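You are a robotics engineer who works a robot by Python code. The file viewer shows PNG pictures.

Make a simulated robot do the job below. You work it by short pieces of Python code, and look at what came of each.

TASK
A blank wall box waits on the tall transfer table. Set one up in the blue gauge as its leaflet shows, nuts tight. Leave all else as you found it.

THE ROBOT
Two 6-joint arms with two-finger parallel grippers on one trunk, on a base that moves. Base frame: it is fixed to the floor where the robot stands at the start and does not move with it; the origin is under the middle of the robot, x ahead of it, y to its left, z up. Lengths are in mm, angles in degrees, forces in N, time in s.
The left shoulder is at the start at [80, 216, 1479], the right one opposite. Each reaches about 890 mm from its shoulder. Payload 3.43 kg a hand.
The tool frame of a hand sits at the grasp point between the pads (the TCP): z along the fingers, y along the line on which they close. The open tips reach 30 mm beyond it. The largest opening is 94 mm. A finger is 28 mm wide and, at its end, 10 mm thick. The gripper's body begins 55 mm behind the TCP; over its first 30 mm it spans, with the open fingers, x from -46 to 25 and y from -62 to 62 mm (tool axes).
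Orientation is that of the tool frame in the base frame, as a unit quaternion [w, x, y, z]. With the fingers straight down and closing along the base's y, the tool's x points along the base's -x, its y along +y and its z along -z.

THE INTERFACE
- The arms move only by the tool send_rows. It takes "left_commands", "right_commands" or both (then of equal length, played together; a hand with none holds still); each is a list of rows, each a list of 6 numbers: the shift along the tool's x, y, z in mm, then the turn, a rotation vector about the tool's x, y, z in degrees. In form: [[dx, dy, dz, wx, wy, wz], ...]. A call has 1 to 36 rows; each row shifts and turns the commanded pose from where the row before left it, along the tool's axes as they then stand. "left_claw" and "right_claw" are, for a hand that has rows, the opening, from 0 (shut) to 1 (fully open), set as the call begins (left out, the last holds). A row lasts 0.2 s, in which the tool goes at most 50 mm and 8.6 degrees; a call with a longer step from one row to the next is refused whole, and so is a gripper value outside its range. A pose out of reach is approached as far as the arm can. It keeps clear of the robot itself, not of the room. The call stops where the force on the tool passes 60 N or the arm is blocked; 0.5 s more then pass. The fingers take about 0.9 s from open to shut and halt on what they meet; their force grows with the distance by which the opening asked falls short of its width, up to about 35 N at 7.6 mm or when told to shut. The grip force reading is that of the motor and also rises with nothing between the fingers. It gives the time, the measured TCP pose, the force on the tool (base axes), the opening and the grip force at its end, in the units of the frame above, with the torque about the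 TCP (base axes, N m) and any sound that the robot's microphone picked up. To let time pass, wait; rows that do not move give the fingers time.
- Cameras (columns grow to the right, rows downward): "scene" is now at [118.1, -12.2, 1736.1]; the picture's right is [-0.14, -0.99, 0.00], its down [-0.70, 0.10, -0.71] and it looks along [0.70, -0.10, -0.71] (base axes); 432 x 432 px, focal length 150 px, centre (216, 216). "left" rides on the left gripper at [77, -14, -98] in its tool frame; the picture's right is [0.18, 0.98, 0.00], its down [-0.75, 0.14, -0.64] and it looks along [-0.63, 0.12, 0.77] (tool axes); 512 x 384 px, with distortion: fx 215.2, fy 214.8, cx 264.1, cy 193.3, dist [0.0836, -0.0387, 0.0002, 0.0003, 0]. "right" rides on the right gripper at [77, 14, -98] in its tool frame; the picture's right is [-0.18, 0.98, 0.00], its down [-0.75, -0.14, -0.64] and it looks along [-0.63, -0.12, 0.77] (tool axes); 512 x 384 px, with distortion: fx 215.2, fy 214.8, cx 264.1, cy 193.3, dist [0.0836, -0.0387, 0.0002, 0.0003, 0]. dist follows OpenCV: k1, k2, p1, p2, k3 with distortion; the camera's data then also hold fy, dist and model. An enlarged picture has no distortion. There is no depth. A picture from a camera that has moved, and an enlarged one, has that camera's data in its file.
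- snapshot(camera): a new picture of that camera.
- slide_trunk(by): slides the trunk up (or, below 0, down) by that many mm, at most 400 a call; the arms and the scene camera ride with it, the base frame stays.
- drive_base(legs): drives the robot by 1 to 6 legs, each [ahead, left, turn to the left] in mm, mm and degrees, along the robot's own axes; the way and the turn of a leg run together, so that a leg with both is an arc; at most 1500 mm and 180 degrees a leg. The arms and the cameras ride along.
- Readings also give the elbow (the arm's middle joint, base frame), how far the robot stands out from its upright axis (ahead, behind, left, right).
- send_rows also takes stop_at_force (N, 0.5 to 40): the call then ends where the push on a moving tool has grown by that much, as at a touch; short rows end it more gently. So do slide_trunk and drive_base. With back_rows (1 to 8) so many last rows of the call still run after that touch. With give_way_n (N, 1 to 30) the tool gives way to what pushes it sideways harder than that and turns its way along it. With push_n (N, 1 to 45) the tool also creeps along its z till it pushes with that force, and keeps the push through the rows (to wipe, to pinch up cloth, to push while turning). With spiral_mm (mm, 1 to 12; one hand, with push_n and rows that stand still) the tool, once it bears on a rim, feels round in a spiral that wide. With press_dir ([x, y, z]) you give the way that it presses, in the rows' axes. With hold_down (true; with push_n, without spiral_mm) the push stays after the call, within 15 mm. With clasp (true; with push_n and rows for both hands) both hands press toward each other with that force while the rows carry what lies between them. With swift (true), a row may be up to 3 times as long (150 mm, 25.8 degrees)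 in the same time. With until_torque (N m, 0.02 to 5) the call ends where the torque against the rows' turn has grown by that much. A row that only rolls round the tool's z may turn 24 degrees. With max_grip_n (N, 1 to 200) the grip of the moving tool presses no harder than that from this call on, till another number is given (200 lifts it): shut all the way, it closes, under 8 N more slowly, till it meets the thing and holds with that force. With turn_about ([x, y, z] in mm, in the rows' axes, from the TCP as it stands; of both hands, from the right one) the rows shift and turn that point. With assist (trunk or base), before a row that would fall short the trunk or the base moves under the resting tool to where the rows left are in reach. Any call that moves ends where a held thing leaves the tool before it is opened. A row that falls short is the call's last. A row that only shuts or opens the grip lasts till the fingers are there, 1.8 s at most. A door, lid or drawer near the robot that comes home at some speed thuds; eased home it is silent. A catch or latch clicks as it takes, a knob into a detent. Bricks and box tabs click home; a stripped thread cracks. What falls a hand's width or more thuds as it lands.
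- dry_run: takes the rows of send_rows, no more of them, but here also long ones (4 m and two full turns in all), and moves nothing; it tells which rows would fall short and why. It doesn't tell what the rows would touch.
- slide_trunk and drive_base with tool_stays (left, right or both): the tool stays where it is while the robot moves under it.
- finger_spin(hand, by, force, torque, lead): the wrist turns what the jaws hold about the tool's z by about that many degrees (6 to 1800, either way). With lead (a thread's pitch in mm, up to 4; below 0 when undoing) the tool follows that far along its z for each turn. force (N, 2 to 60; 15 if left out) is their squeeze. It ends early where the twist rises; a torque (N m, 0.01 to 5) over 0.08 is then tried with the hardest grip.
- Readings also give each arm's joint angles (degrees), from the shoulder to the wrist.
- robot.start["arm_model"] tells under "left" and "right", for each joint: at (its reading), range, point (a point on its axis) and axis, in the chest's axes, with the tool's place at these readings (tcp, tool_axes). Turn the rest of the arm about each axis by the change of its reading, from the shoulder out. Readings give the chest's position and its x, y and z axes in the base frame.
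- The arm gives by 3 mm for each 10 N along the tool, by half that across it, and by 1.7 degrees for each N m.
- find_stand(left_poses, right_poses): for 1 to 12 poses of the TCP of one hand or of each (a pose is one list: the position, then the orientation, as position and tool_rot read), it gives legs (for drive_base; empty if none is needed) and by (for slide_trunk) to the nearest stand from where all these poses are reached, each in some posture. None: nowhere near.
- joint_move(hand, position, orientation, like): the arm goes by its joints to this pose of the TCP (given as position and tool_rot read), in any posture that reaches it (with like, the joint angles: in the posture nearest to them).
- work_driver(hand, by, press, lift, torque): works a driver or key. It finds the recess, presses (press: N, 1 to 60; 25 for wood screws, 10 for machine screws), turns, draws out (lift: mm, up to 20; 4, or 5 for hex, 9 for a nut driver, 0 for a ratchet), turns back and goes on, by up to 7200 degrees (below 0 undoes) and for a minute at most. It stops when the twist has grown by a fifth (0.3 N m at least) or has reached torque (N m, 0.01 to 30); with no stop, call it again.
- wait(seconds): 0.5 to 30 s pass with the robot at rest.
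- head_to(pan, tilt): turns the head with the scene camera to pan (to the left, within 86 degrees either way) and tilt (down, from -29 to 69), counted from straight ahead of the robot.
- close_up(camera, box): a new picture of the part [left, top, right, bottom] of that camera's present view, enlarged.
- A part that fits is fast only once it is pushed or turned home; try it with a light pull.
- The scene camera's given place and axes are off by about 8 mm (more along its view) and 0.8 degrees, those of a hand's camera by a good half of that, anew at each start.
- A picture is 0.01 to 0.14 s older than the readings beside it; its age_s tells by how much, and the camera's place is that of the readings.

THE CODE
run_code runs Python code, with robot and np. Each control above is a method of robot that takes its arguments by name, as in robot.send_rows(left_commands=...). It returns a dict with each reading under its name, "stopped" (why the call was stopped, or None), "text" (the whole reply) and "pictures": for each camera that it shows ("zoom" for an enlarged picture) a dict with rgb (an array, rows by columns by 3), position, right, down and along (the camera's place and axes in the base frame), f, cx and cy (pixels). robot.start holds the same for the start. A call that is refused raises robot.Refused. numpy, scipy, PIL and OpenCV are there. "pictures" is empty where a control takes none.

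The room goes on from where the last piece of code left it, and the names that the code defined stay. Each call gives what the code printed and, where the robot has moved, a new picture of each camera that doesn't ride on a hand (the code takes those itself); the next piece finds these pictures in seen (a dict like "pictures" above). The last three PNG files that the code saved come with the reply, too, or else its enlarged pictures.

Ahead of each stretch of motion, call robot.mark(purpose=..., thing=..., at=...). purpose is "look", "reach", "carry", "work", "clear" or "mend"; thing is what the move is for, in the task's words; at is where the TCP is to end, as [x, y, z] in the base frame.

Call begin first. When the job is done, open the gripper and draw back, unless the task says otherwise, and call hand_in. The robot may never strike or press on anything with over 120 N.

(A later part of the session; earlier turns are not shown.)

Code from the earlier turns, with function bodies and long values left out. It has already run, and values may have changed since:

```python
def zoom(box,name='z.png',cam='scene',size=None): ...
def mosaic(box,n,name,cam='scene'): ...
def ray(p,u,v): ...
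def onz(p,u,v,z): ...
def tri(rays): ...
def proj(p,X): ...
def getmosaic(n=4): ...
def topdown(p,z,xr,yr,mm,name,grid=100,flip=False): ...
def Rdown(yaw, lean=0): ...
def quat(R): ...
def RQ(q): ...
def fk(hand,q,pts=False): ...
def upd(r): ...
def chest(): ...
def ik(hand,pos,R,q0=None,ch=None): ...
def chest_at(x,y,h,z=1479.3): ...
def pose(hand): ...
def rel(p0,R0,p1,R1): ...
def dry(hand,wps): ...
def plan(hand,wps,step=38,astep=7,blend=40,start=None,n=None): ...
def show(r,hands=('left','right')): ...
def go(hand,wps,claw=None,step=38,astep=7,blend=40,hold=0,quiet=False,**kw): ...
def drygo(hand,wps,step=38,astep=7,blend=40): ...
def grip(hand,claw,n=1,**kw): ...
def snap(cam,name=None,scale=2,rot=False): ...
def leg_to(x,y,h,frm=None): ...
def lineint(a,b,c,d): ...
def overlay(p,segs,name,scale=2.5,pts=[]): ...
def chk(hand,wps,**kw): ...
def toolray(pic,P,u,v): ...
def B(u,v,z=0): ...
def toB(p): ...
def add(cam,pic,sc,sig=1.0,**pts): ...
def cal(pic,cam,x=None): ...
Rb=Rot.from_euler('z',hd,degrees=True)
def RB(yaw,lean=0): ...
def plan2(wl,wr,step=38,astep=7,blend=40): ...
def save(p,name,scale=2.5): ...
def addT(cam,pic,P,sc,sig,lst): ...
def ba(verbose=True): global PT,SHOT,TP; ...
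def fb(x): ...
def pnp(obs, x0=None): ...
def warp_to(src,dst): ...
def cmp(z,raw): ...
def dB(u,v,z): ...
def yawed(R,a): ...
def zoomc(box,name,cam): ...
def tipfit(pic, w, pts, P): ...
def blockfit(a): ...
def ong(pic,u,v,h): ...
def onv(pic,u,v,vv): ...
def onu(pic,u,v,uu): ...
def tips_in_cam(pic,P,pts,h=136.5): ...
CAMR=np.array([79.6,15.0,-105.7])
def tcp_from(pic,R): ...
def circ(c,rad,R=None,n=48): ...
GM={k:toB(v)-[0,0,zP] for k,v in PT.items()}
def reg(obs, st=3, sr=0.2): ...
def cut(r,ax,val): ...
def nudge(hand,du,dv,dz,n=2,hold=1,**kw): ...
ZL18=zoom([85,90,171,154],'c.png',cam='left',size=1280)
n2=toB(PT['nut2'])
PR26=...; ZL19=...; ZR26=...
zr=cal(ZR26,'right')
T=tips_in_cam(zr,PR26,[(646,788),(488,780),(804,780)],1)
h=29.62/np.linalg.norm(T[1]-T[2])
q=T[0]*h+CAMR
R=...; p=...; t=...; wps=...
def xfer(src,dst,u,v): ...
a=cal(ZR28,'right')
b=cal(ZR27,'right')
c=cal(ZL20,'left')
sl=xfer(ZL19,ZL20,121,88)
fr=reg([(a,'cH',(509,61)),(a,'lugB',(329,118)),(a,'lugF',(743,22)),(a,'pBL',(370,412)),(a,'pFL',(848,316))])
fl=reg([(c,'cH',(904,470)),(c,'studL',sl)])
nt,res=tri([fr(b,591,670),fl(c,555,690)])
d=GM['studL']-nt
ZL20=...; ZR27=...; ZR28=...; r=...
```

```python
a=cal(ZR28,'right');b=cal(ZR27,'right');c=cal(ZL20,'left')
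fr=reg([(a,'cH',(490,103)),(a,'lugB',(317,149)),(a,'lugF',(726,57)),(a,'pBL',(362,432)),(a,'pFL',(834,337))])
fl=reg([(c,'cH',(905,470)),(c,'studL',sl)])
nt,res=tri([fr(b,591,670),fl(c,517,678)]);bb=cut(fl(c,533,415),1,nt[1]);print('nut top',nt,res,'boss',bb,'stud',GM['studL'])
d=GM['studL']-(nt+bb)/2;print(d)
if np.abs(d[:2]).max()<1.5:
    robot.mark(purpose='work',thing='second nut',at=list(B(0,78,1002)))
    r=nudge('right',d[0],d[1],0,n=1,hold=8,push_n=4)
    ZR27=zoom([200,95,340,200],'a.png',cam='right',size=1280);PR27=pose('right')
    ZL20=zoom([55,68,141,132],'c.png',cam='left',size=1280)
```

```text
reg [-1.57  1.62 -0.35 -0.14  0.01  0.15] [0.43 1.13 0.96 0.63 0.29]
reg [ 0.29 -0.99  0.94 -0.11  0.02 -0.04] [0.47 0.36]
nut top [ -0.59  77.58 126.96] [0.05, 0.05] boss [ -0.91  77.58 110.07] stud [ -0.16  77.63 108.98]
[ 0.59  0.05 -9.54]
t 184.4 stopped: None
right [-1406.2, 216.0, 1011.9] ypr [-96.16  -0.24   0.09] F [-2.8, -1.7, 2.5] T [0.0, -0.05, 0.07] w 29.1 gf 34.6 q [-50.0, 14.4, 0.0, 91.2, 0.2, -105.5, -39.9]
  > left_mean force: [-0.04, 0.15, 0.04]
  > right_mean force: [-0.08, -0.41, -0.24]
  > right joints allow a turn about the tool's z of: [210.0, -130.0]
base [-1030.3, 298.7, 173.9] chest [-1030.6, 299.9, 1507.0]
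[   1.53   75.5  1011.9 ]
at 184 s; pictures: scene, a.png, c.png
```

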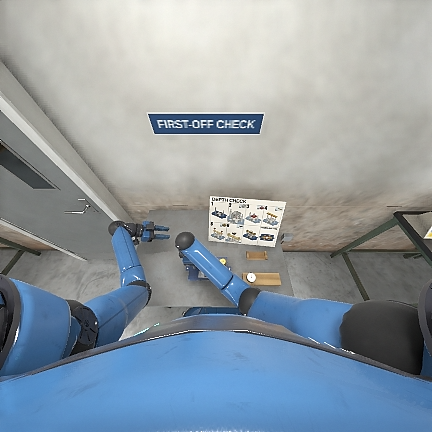

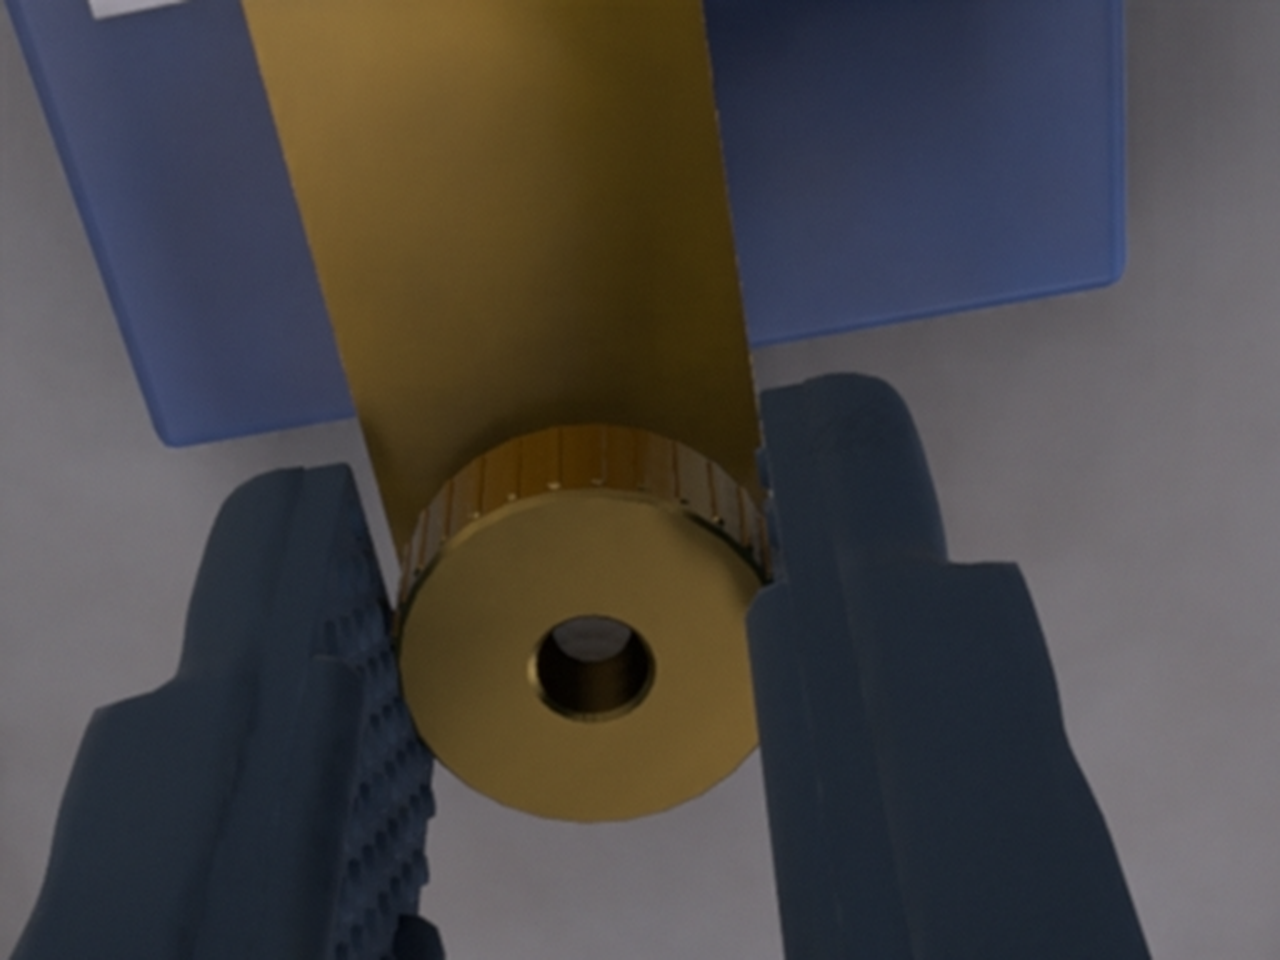

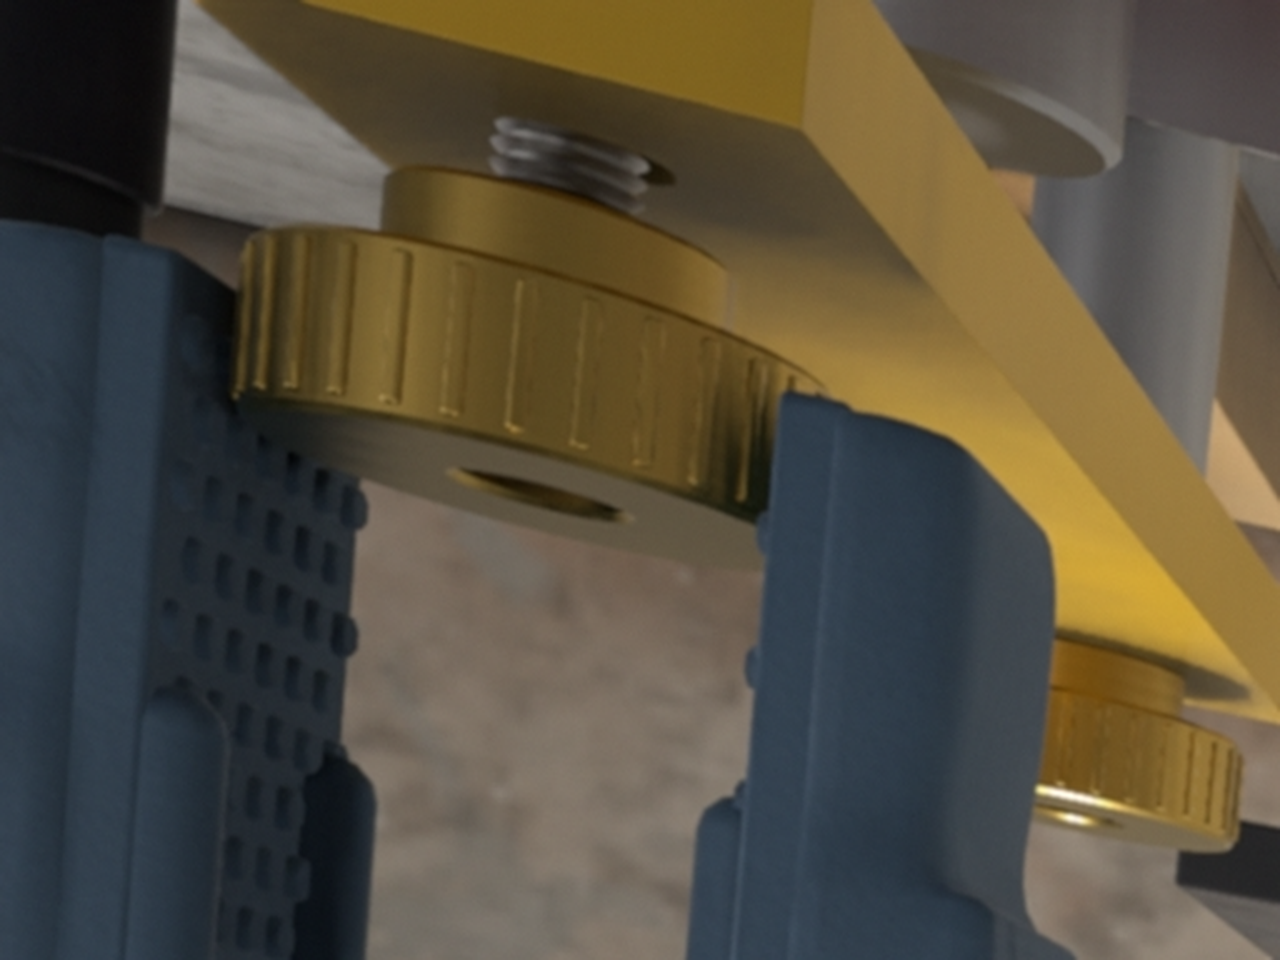

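```python
r=upd(robot.send_rows(right_commands=[[0,0,0,0,0,9]]+[[0,0,0,0,0,18]]*9+[[0,0,0,0,0,9]],push_n=4,until_torque=0.25));show(r,('right',));print(toB(r['right_position']))
zoom([55,68,141,132],'b.png',cam='left',size=1280)
if not r['stopped']:
    r=upd(robot.finger_spin(hand='right',by=1800,force=15,lead=1.25,torque=0.5));show(r,('right',));print(toB(r['right_position']))
    ZL20=zoom([55,58,141,122],'c.png',cam='left',size=1280)
    ZR27=zoom([200,95,340,200],'a.png',cam='right',size=1280)
```

```text
t 187.0 stopped: None
right [-1404.5, 210.1, 1009.2] ypr [84.    0.82  0.12] F [-0.9, -11.3, 2.9] T [-0.31, 0.06, 0.07] w 29.1 gf 35.4 q [-50.2, 14.4, 0.0, 91.1, 0.5, -104.7, 140.2]
  > right joints allow a turn about the tool's z of: [30.0, -310.0]
base [-1030.4, 298.7, 173.9] chest [-1031.3, 297.1, 1507.6]
[  -0.8    81.19 1009.2 ]
t 265.0 stopped: the twist at the wrist rose to the torque asked for
right [-1406.8, 212.6, 1001.9] ypr [-87.24   0.4    0.09] F [0.3, -0.7, 0.6] T [0.01, -0.02, 0.0] w 46.1 gf 0.1 q [-50.4, 14.8, 0.0, 89.2, -0.1, -104.2, -48.6]
  > left_mean force: [0.43, 0.23, 0.24]
  > right_mean force: [-0.02, 0.27, 0.52]
  > fingers rolled: 1323.0
  > strokes: 12
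  > stopped: the twist at the wrist rose to the torque asked for
base [-1030.3, 298.7, 173.9] chest [-1031.0, 300.9, 1508.1]
[   1.76   78.95 1001.9 ]
at 265 s; pictures: scene, b.png, c.png, a.png
```

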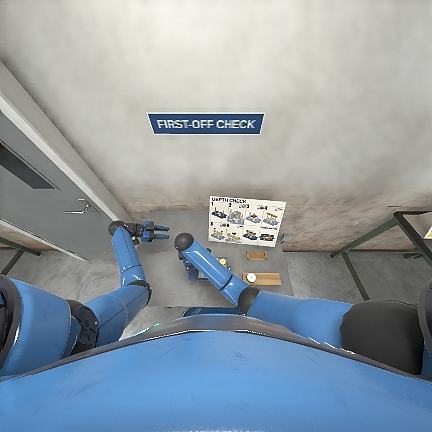

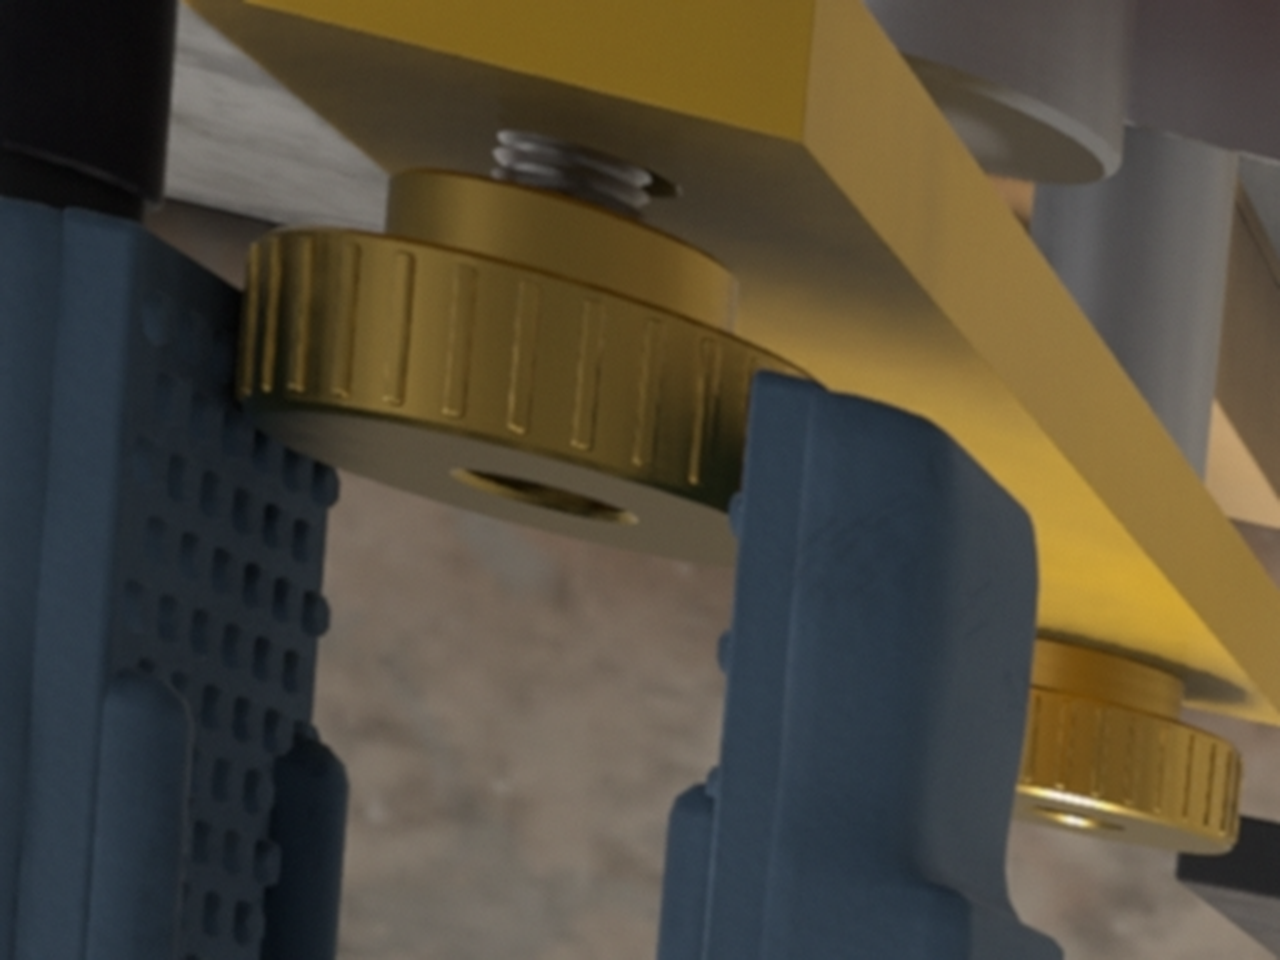

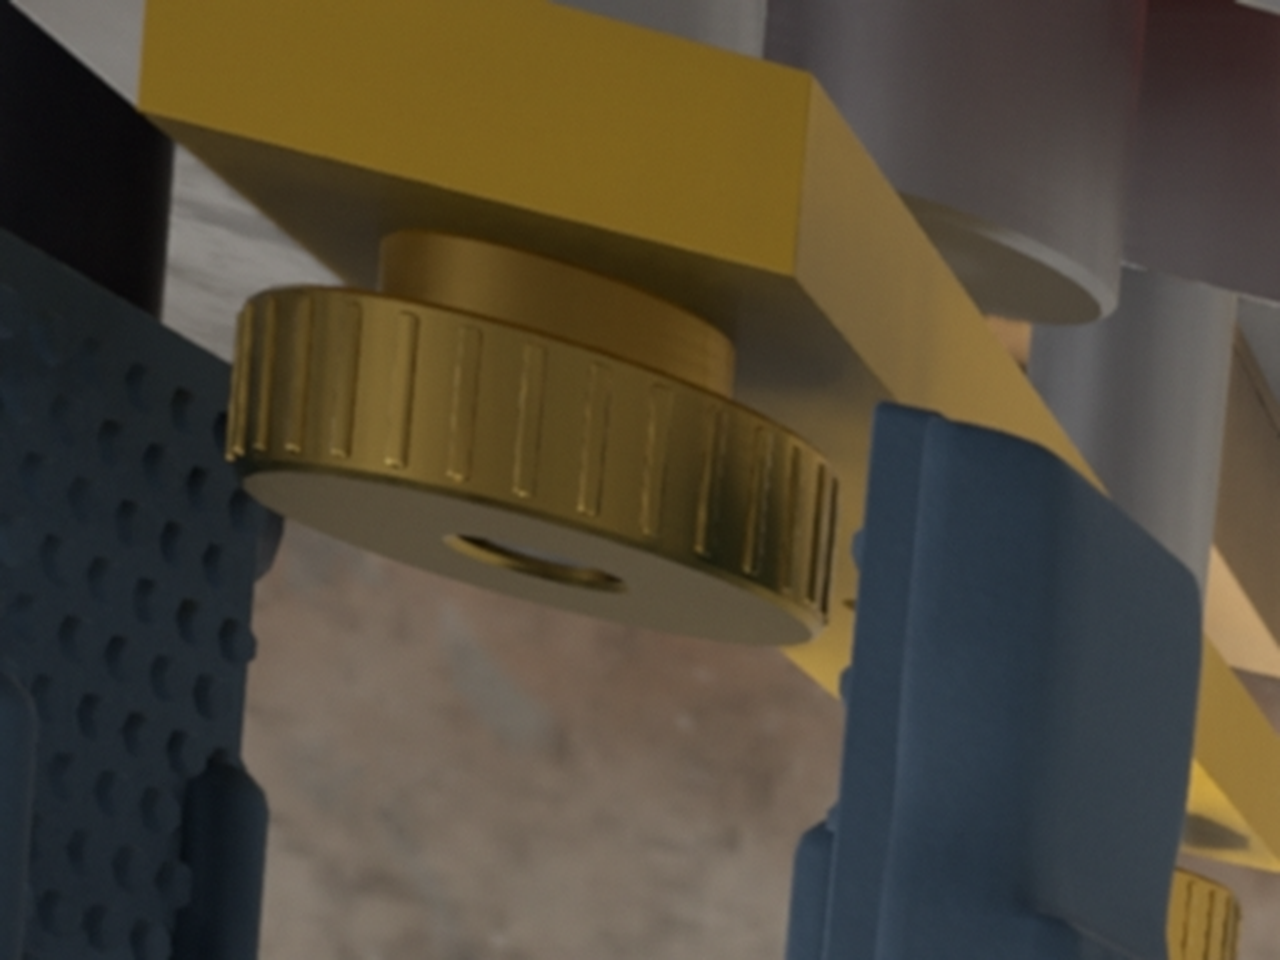

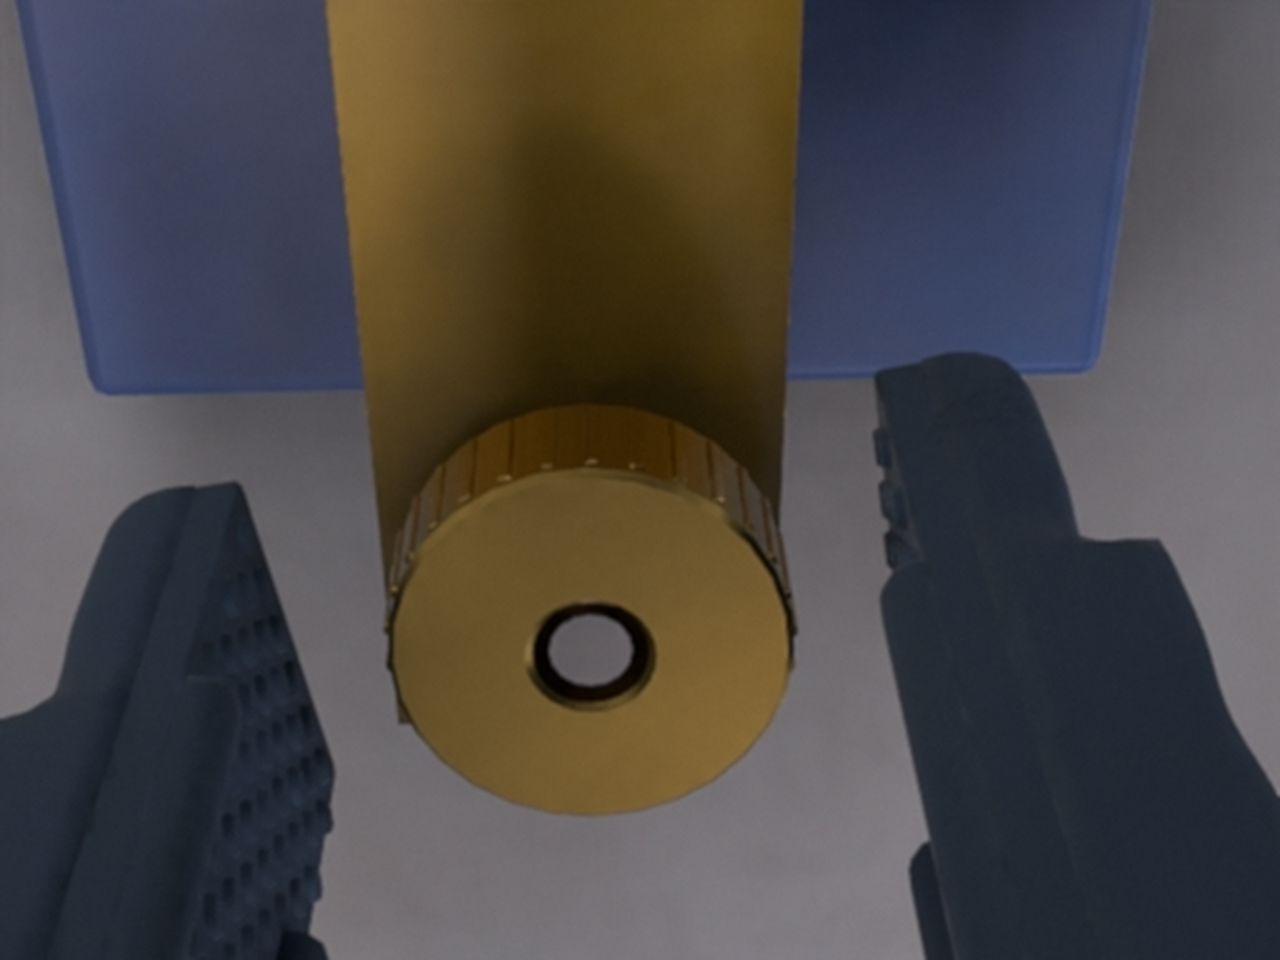

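```python
p,R=pose('right');dl=toB(PT['dial']);print(dl)
wps=[(p+[0,0,32],R),(B(-35,-70,1030),RB(55)),(B(dl[0]+3,dl[1]+12,1000),RB(5)),(B(dl[0],dl[1],955),RB(0))]
chk('right',wps,step=30,blend=18)
t=drygo('right',wps,step=30,blend=18)
if 'every' in t:
    robot.mark(purpose='reach',thing='dial of the gauge',at=list(B(dl[0],dl[1],926)))
    r=go('right',wps,step=30,blend=18,claw=66/94);print(toB(r['right_position']))
    ZR29=zoom([160,55,380,220],'a.png',cam='right',size=1280);PR29=pose('right')
    ZL21=zoom([60,55,156,127],'b.png',cam='left',size=1280)
    G13=zoom([184,244,232,292],'c.png',size=1080)
```

```text
[ -60.27 -230.14  915.7 ]
qmin [ -50.45  -20.94    0.     90.35   -0.24 -113.15  -48.45] qmax [ -8.79  15.31   0.   125.06   0.01 -97.25   8.89] err 0.0
18 every row is in reach
t 269.1 stopped: None
right [-1310.1, 515.9, 954.9] ypr [174.16  -0.11   0.01] F [0.7, 0.2, 0.1] T [-0.02, 0.02, 0.03] w 66.0 gf 0.1 q [-8.0, -21.1, 0.0, 118.5, 0.1, -97.2, 7.8]
  > right joints allow a turn about the tool's z of: [160.0, -180.0]
base [-1030.3, 298.8, 173.9] chest [-1030.6, 301.1, 1508.1]
[ -61.73 -233.    954.9 ]
at 269 s; pictures: scene, a.png, b.png, c.png
```

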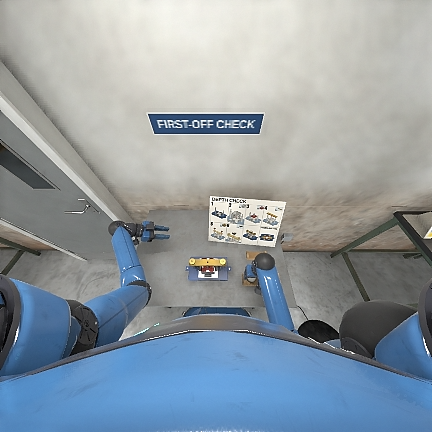

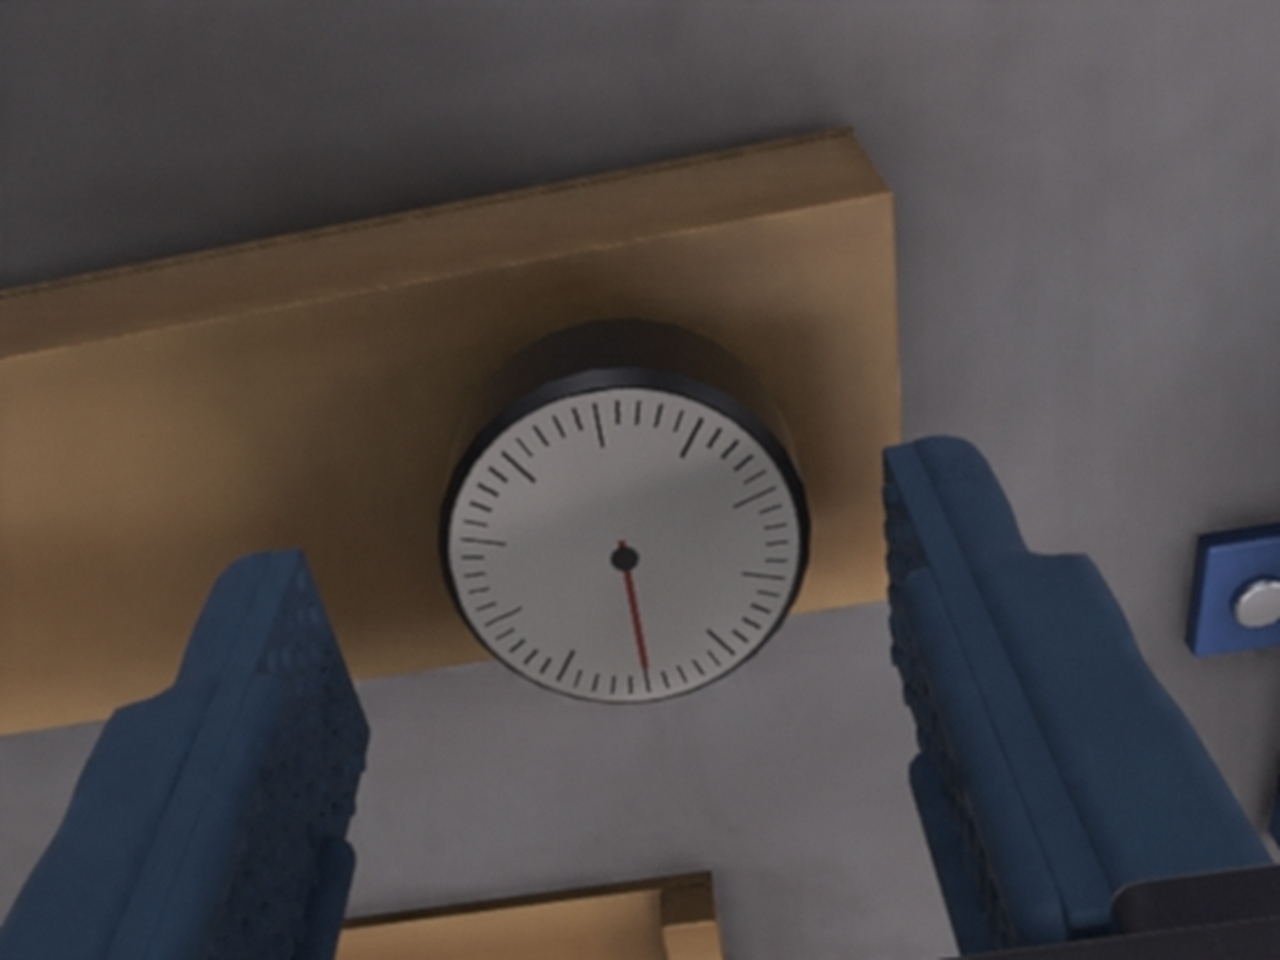

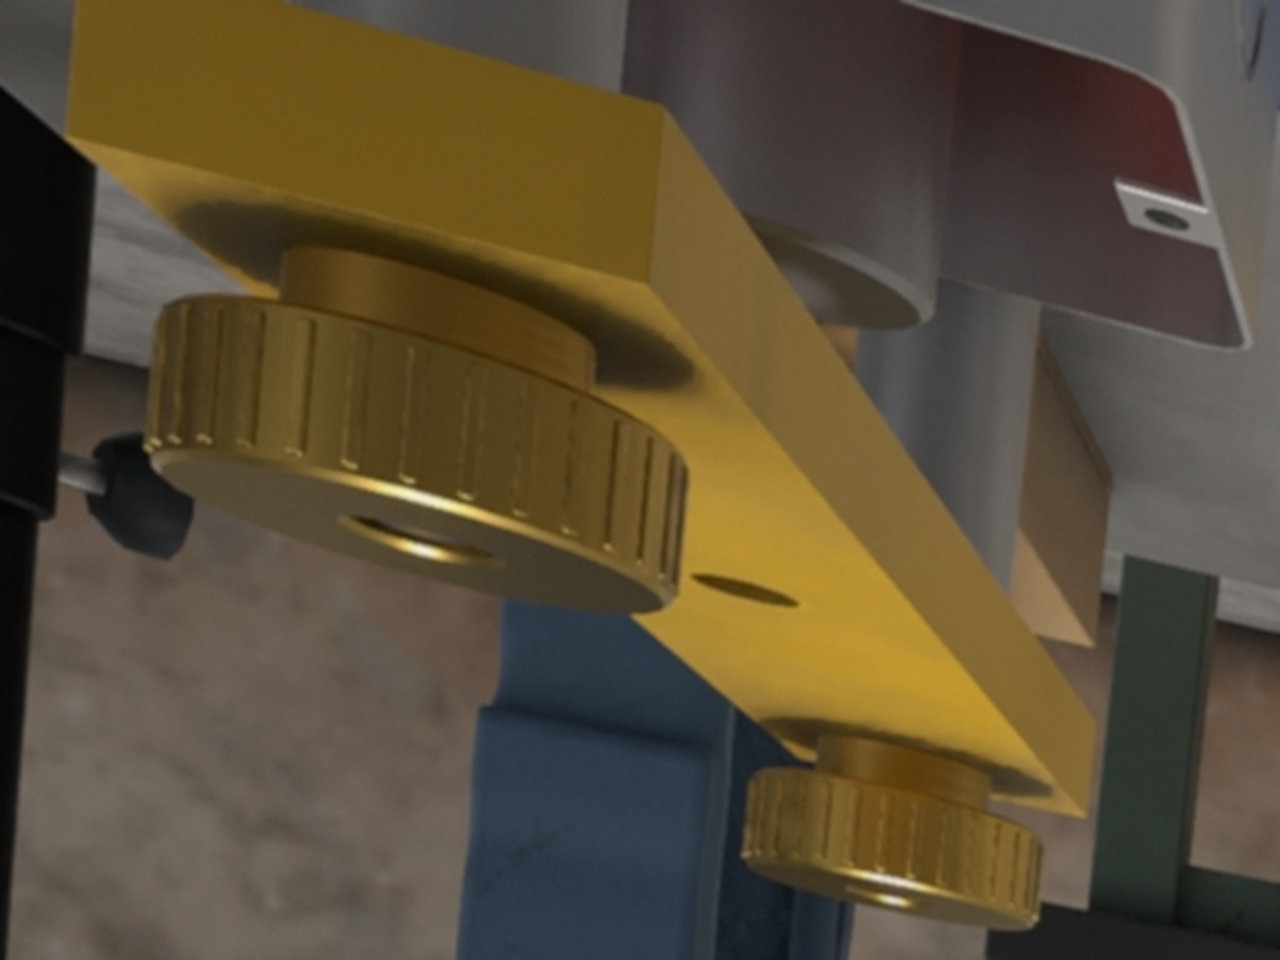

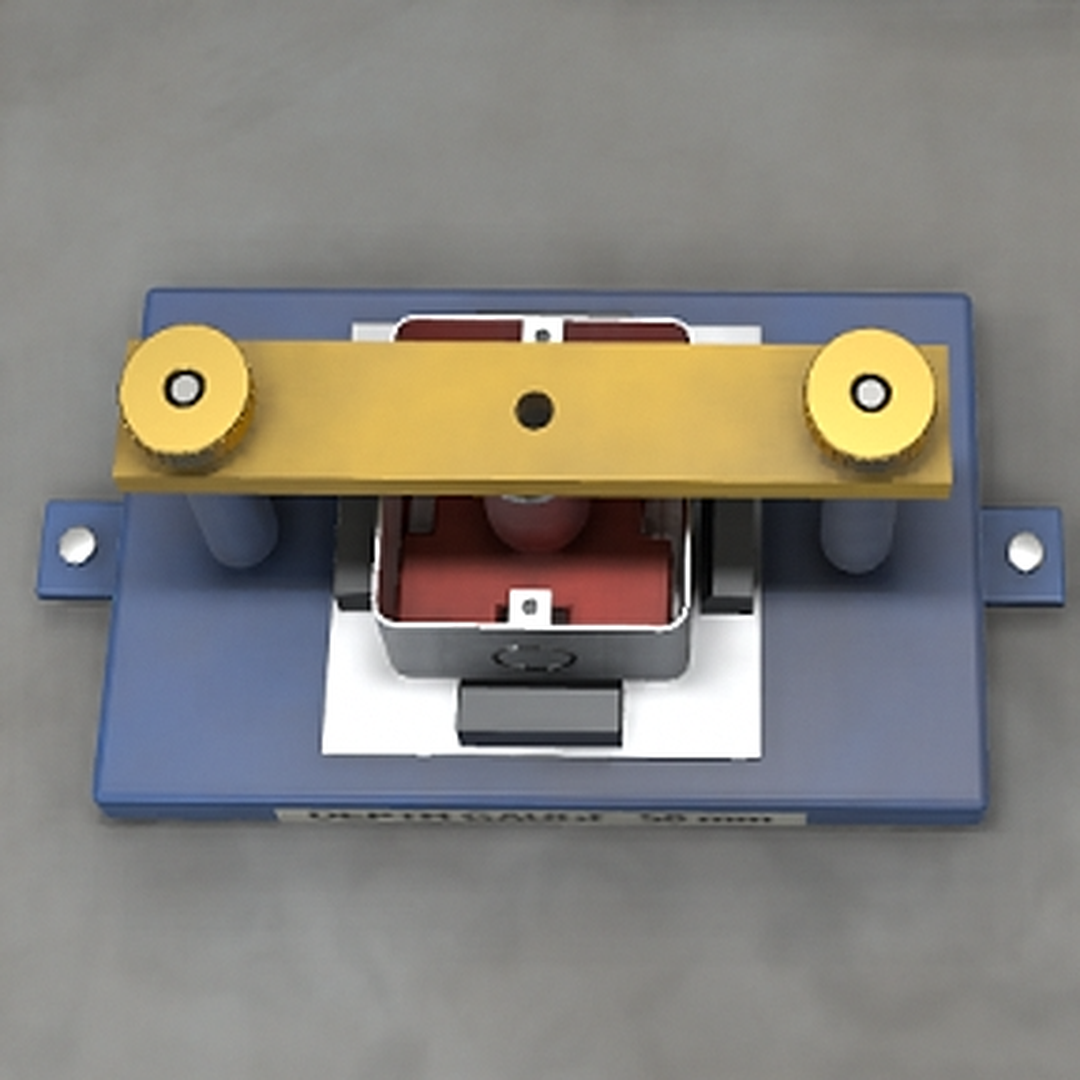

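```python
a=cal(ZR29,'right')
fr=reg([(a,'dial',(624,558)),(a,'wFL',(893,192)),(a,'sR',(1262,605))])
o,_=fr(a,624,558);tp=o-Rb.inv().apply(PR29[1].apply(CAMR));d=GM['dial']+[0,0,10.5]-tp;print(tp,d)
print('dia',np.linalg.norm(cut(fr(a,439,540),2,GM['dial'][2]-3)-cut(fr(a,812,530),2,GM['dial'][2]-3)),'needle',cut(fr(a,645,669),2,GM['dial'][2])-cut(fr(a,624,558),2,GM['dial'][2]))
p,R=pose('right')
r=go('right',[(p+dB(d[0],d[1],-10),R),(p+dB(*d),R)],step=9,blend=5);print(toB(r['right_position']))
ZR30=zoom([190,90,370,225],'b.png',cam='right',size=1280);PR30=pose('right')
```

```text
reg [ 0.24 -0.69  0.15  0.17 -0.08  0.08] [0.49 0.6  0.57]
[ -59.85 -233.41   81.62] [ -0.42   3.27 -28.95]
dia 47.92825531853125 needle [17.22  0.01  0.  ]
t 270.4 stopped: None
right [-1312.8, 509.8, 925.9] ypr [174.16  -0.     0.  ] F [-0.5, 0.5, -0.3] T [-0.02, 0.0, -0.01] w 66.0 gf 0.1 q [-9.3, -20.9, 0.0, 113.1, 0.2, -92.2, 9.1]
  > right joints allow a turn about the tool's z of: [160.0, -180.0]
base [-1030.3, 298.8, 173.9] chest [-1030.7, 301.1, 1508.1]
[ -59.7  -226.64  925.9 ]
at 270 s; pictures: scene, b.png
```

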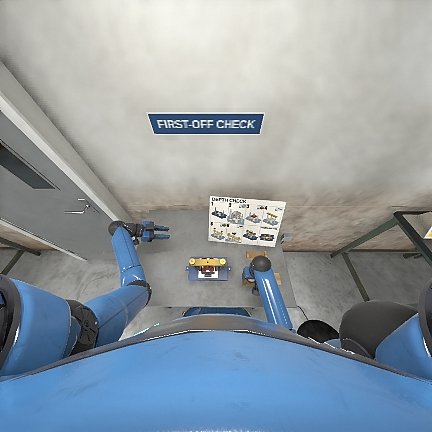

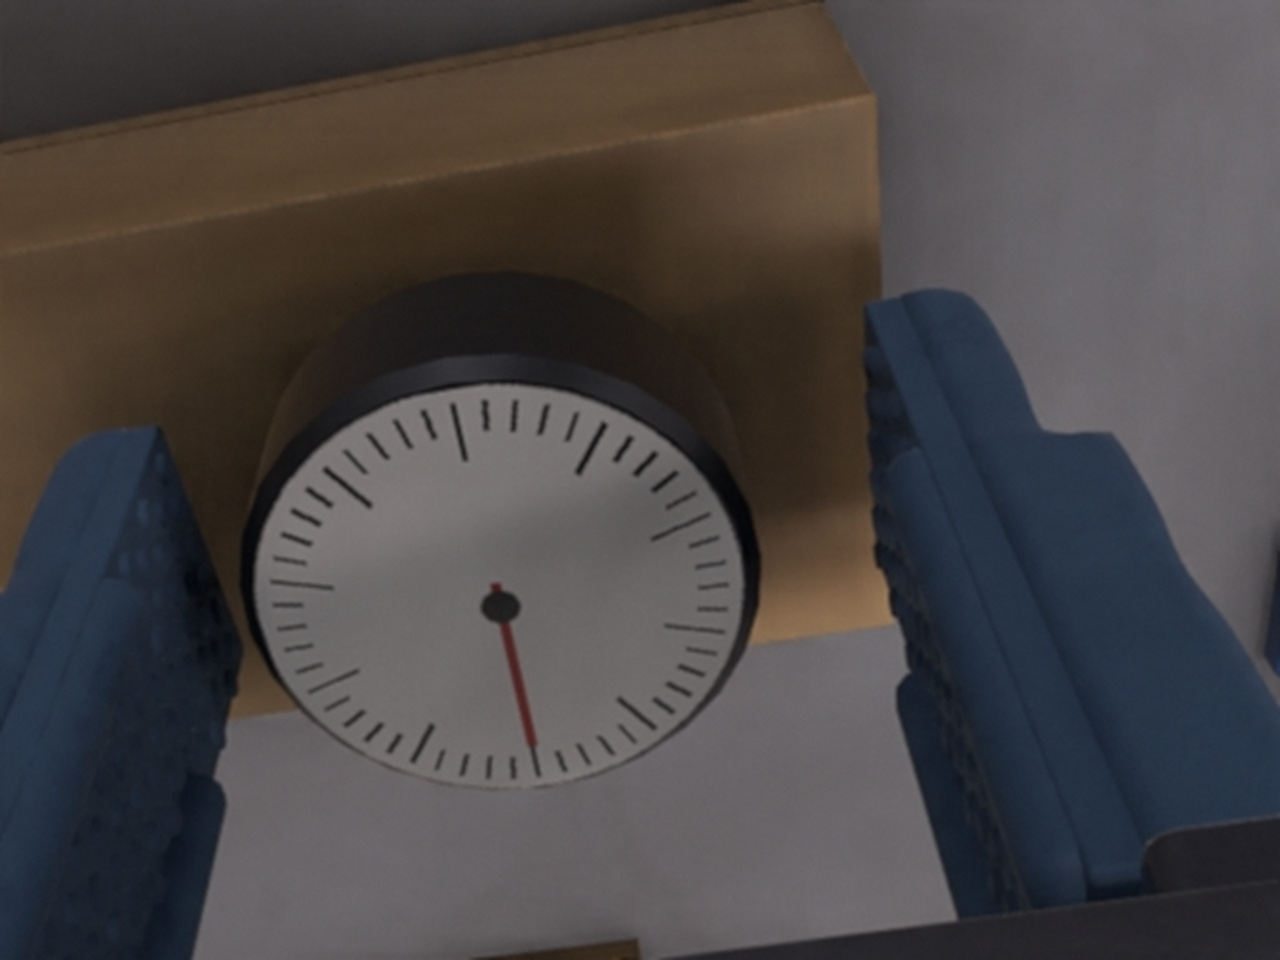

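```python
a=cal(ZR30,'right');T=tips_in_cam(a,PR30,[(500,607),(239,585),(762,570)],1)
h=47.9/np.linalg.norm(T[1]-T[2])-3;q=T[0]*h+CAMR;print(q)
r=upd(robot.send_rows(right_commands=[[float(q[0])*.8,float(q[1]-.4)*.8,0,0,0,0],[0]*6,[0]*6,[0]*6,[0]*6],right_claw=0,max_grip_n=25));show(r,('right',))
ZR31=zoom([190,90,370,225],'b.png',cam='right',size=1280);PR31=pose('right')
```

```text
[ 1.12 -2.03  9.61]
t 271.5 stopped: None
right [-1311.0, 512.8, 926.2] ypr [174.16   0.01   0.11] F [0.1, -0.2, 0.4] T [0.02, 0.01, -0.01] w 47.4 gf 22.8 q [-8.8, -21.0, 0.0, 113.3, 0.2, -92.3, 8.6]
  > left_mean force: [0.14, -0.07, -0.29]
  > right_mean force: [0.23, -0.22, 0.65]
  > right joints allow a turn about the tool's z of: [160.0, -180.0]
base [-1030.3, 298.8, 173.9] chest [-1030.5, 301.1, 1508.1]
at 272 s; pictures: scene, b.png
```

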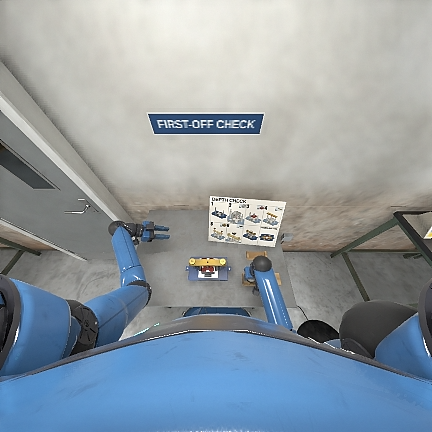

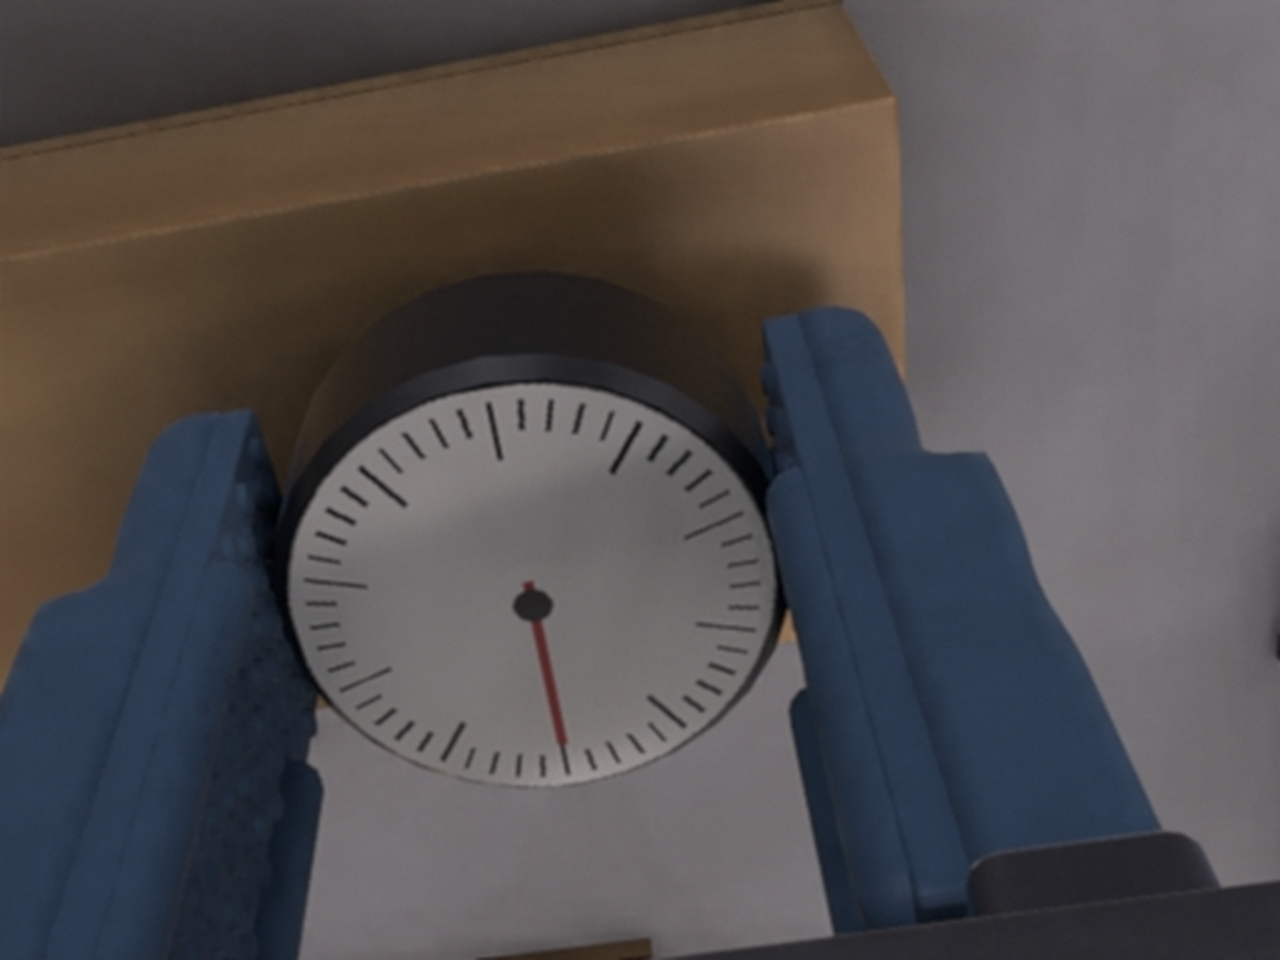

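```python
robot.mark(purpose='carry',thing='dial of the gauge',at=list(B(1,-1,1005)))
p,R=pose('right')
r=go('right',[(p+[0,0,42],R)],step=5,stop_at_force=8)
if not r['stopped']:
    p,R=pose('right')
    wps=[(p+dB(3,25,35),R),(B(-48,-70,1026),RB(0)),(B(-32,0,1034),RB(0))]
    chk('right',wps,step=26,blend=18)
    t=drygo('right',wps,step=26,blend=18)
    if 'every' in t:
        r=go('right',wps,step=26,blend=18);print(toB(r['right_position']))
ZR32=zoom([190,90,370,225],'b.png',cam='right',size=1280);PR32=pose('right')
ZL22=zoom([40,70,160,160],'c.png',cam='left',size=1280)
zoom([236,240,292,296],'a.png',size=800)
```

```text
t 274.0 stopped: None
right [-1311.0, 512.6, 967.9] ypr [174.16   0.13   0.22] F [-0.3, -0.3, -0.6] T [0.02, 0.01, -0.01] w 47.4 gf 22.3 q [-8.6, -21.1, 0.0, 120.9, 0.2, -99.9, 8.4]
  > right joints allow a turn about the tool's z of: [160.0, -180.0]
base [-1030.3, 298.8, 173.9] chest [-1030.9, 301.2, 1508.1]
qmin [ -46.54  -20.59    0.    109.74    0.   -113.09    9.99] qmax [ -10.18    3.32    0.    125.1     0.26 -101.17   46.63] err 0.0
12 every row is in reach
t 276.8 stopped: None
right [-1366.4, 286.7, 1034.0] ypr [173.58   0.11  -0.12] F [0.0, 1.2, -0.9] T [0.01, 0.0, 0.01] w 47.4 gf 22.9 q [-46.6, 3.4, 0.0, 109.8, -0.1, -113.4, 46.9]
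  > right joints allow a turn about the tool's z of: [120.0, -210.0]
base [-1030.3, 298.7, 173.9] chest [-1030.9, 300.9, 1508.1]
[ -30.43    0.93 1034.  ]
at 277 s; pictures: scene, b.png, c.png, a.png
```

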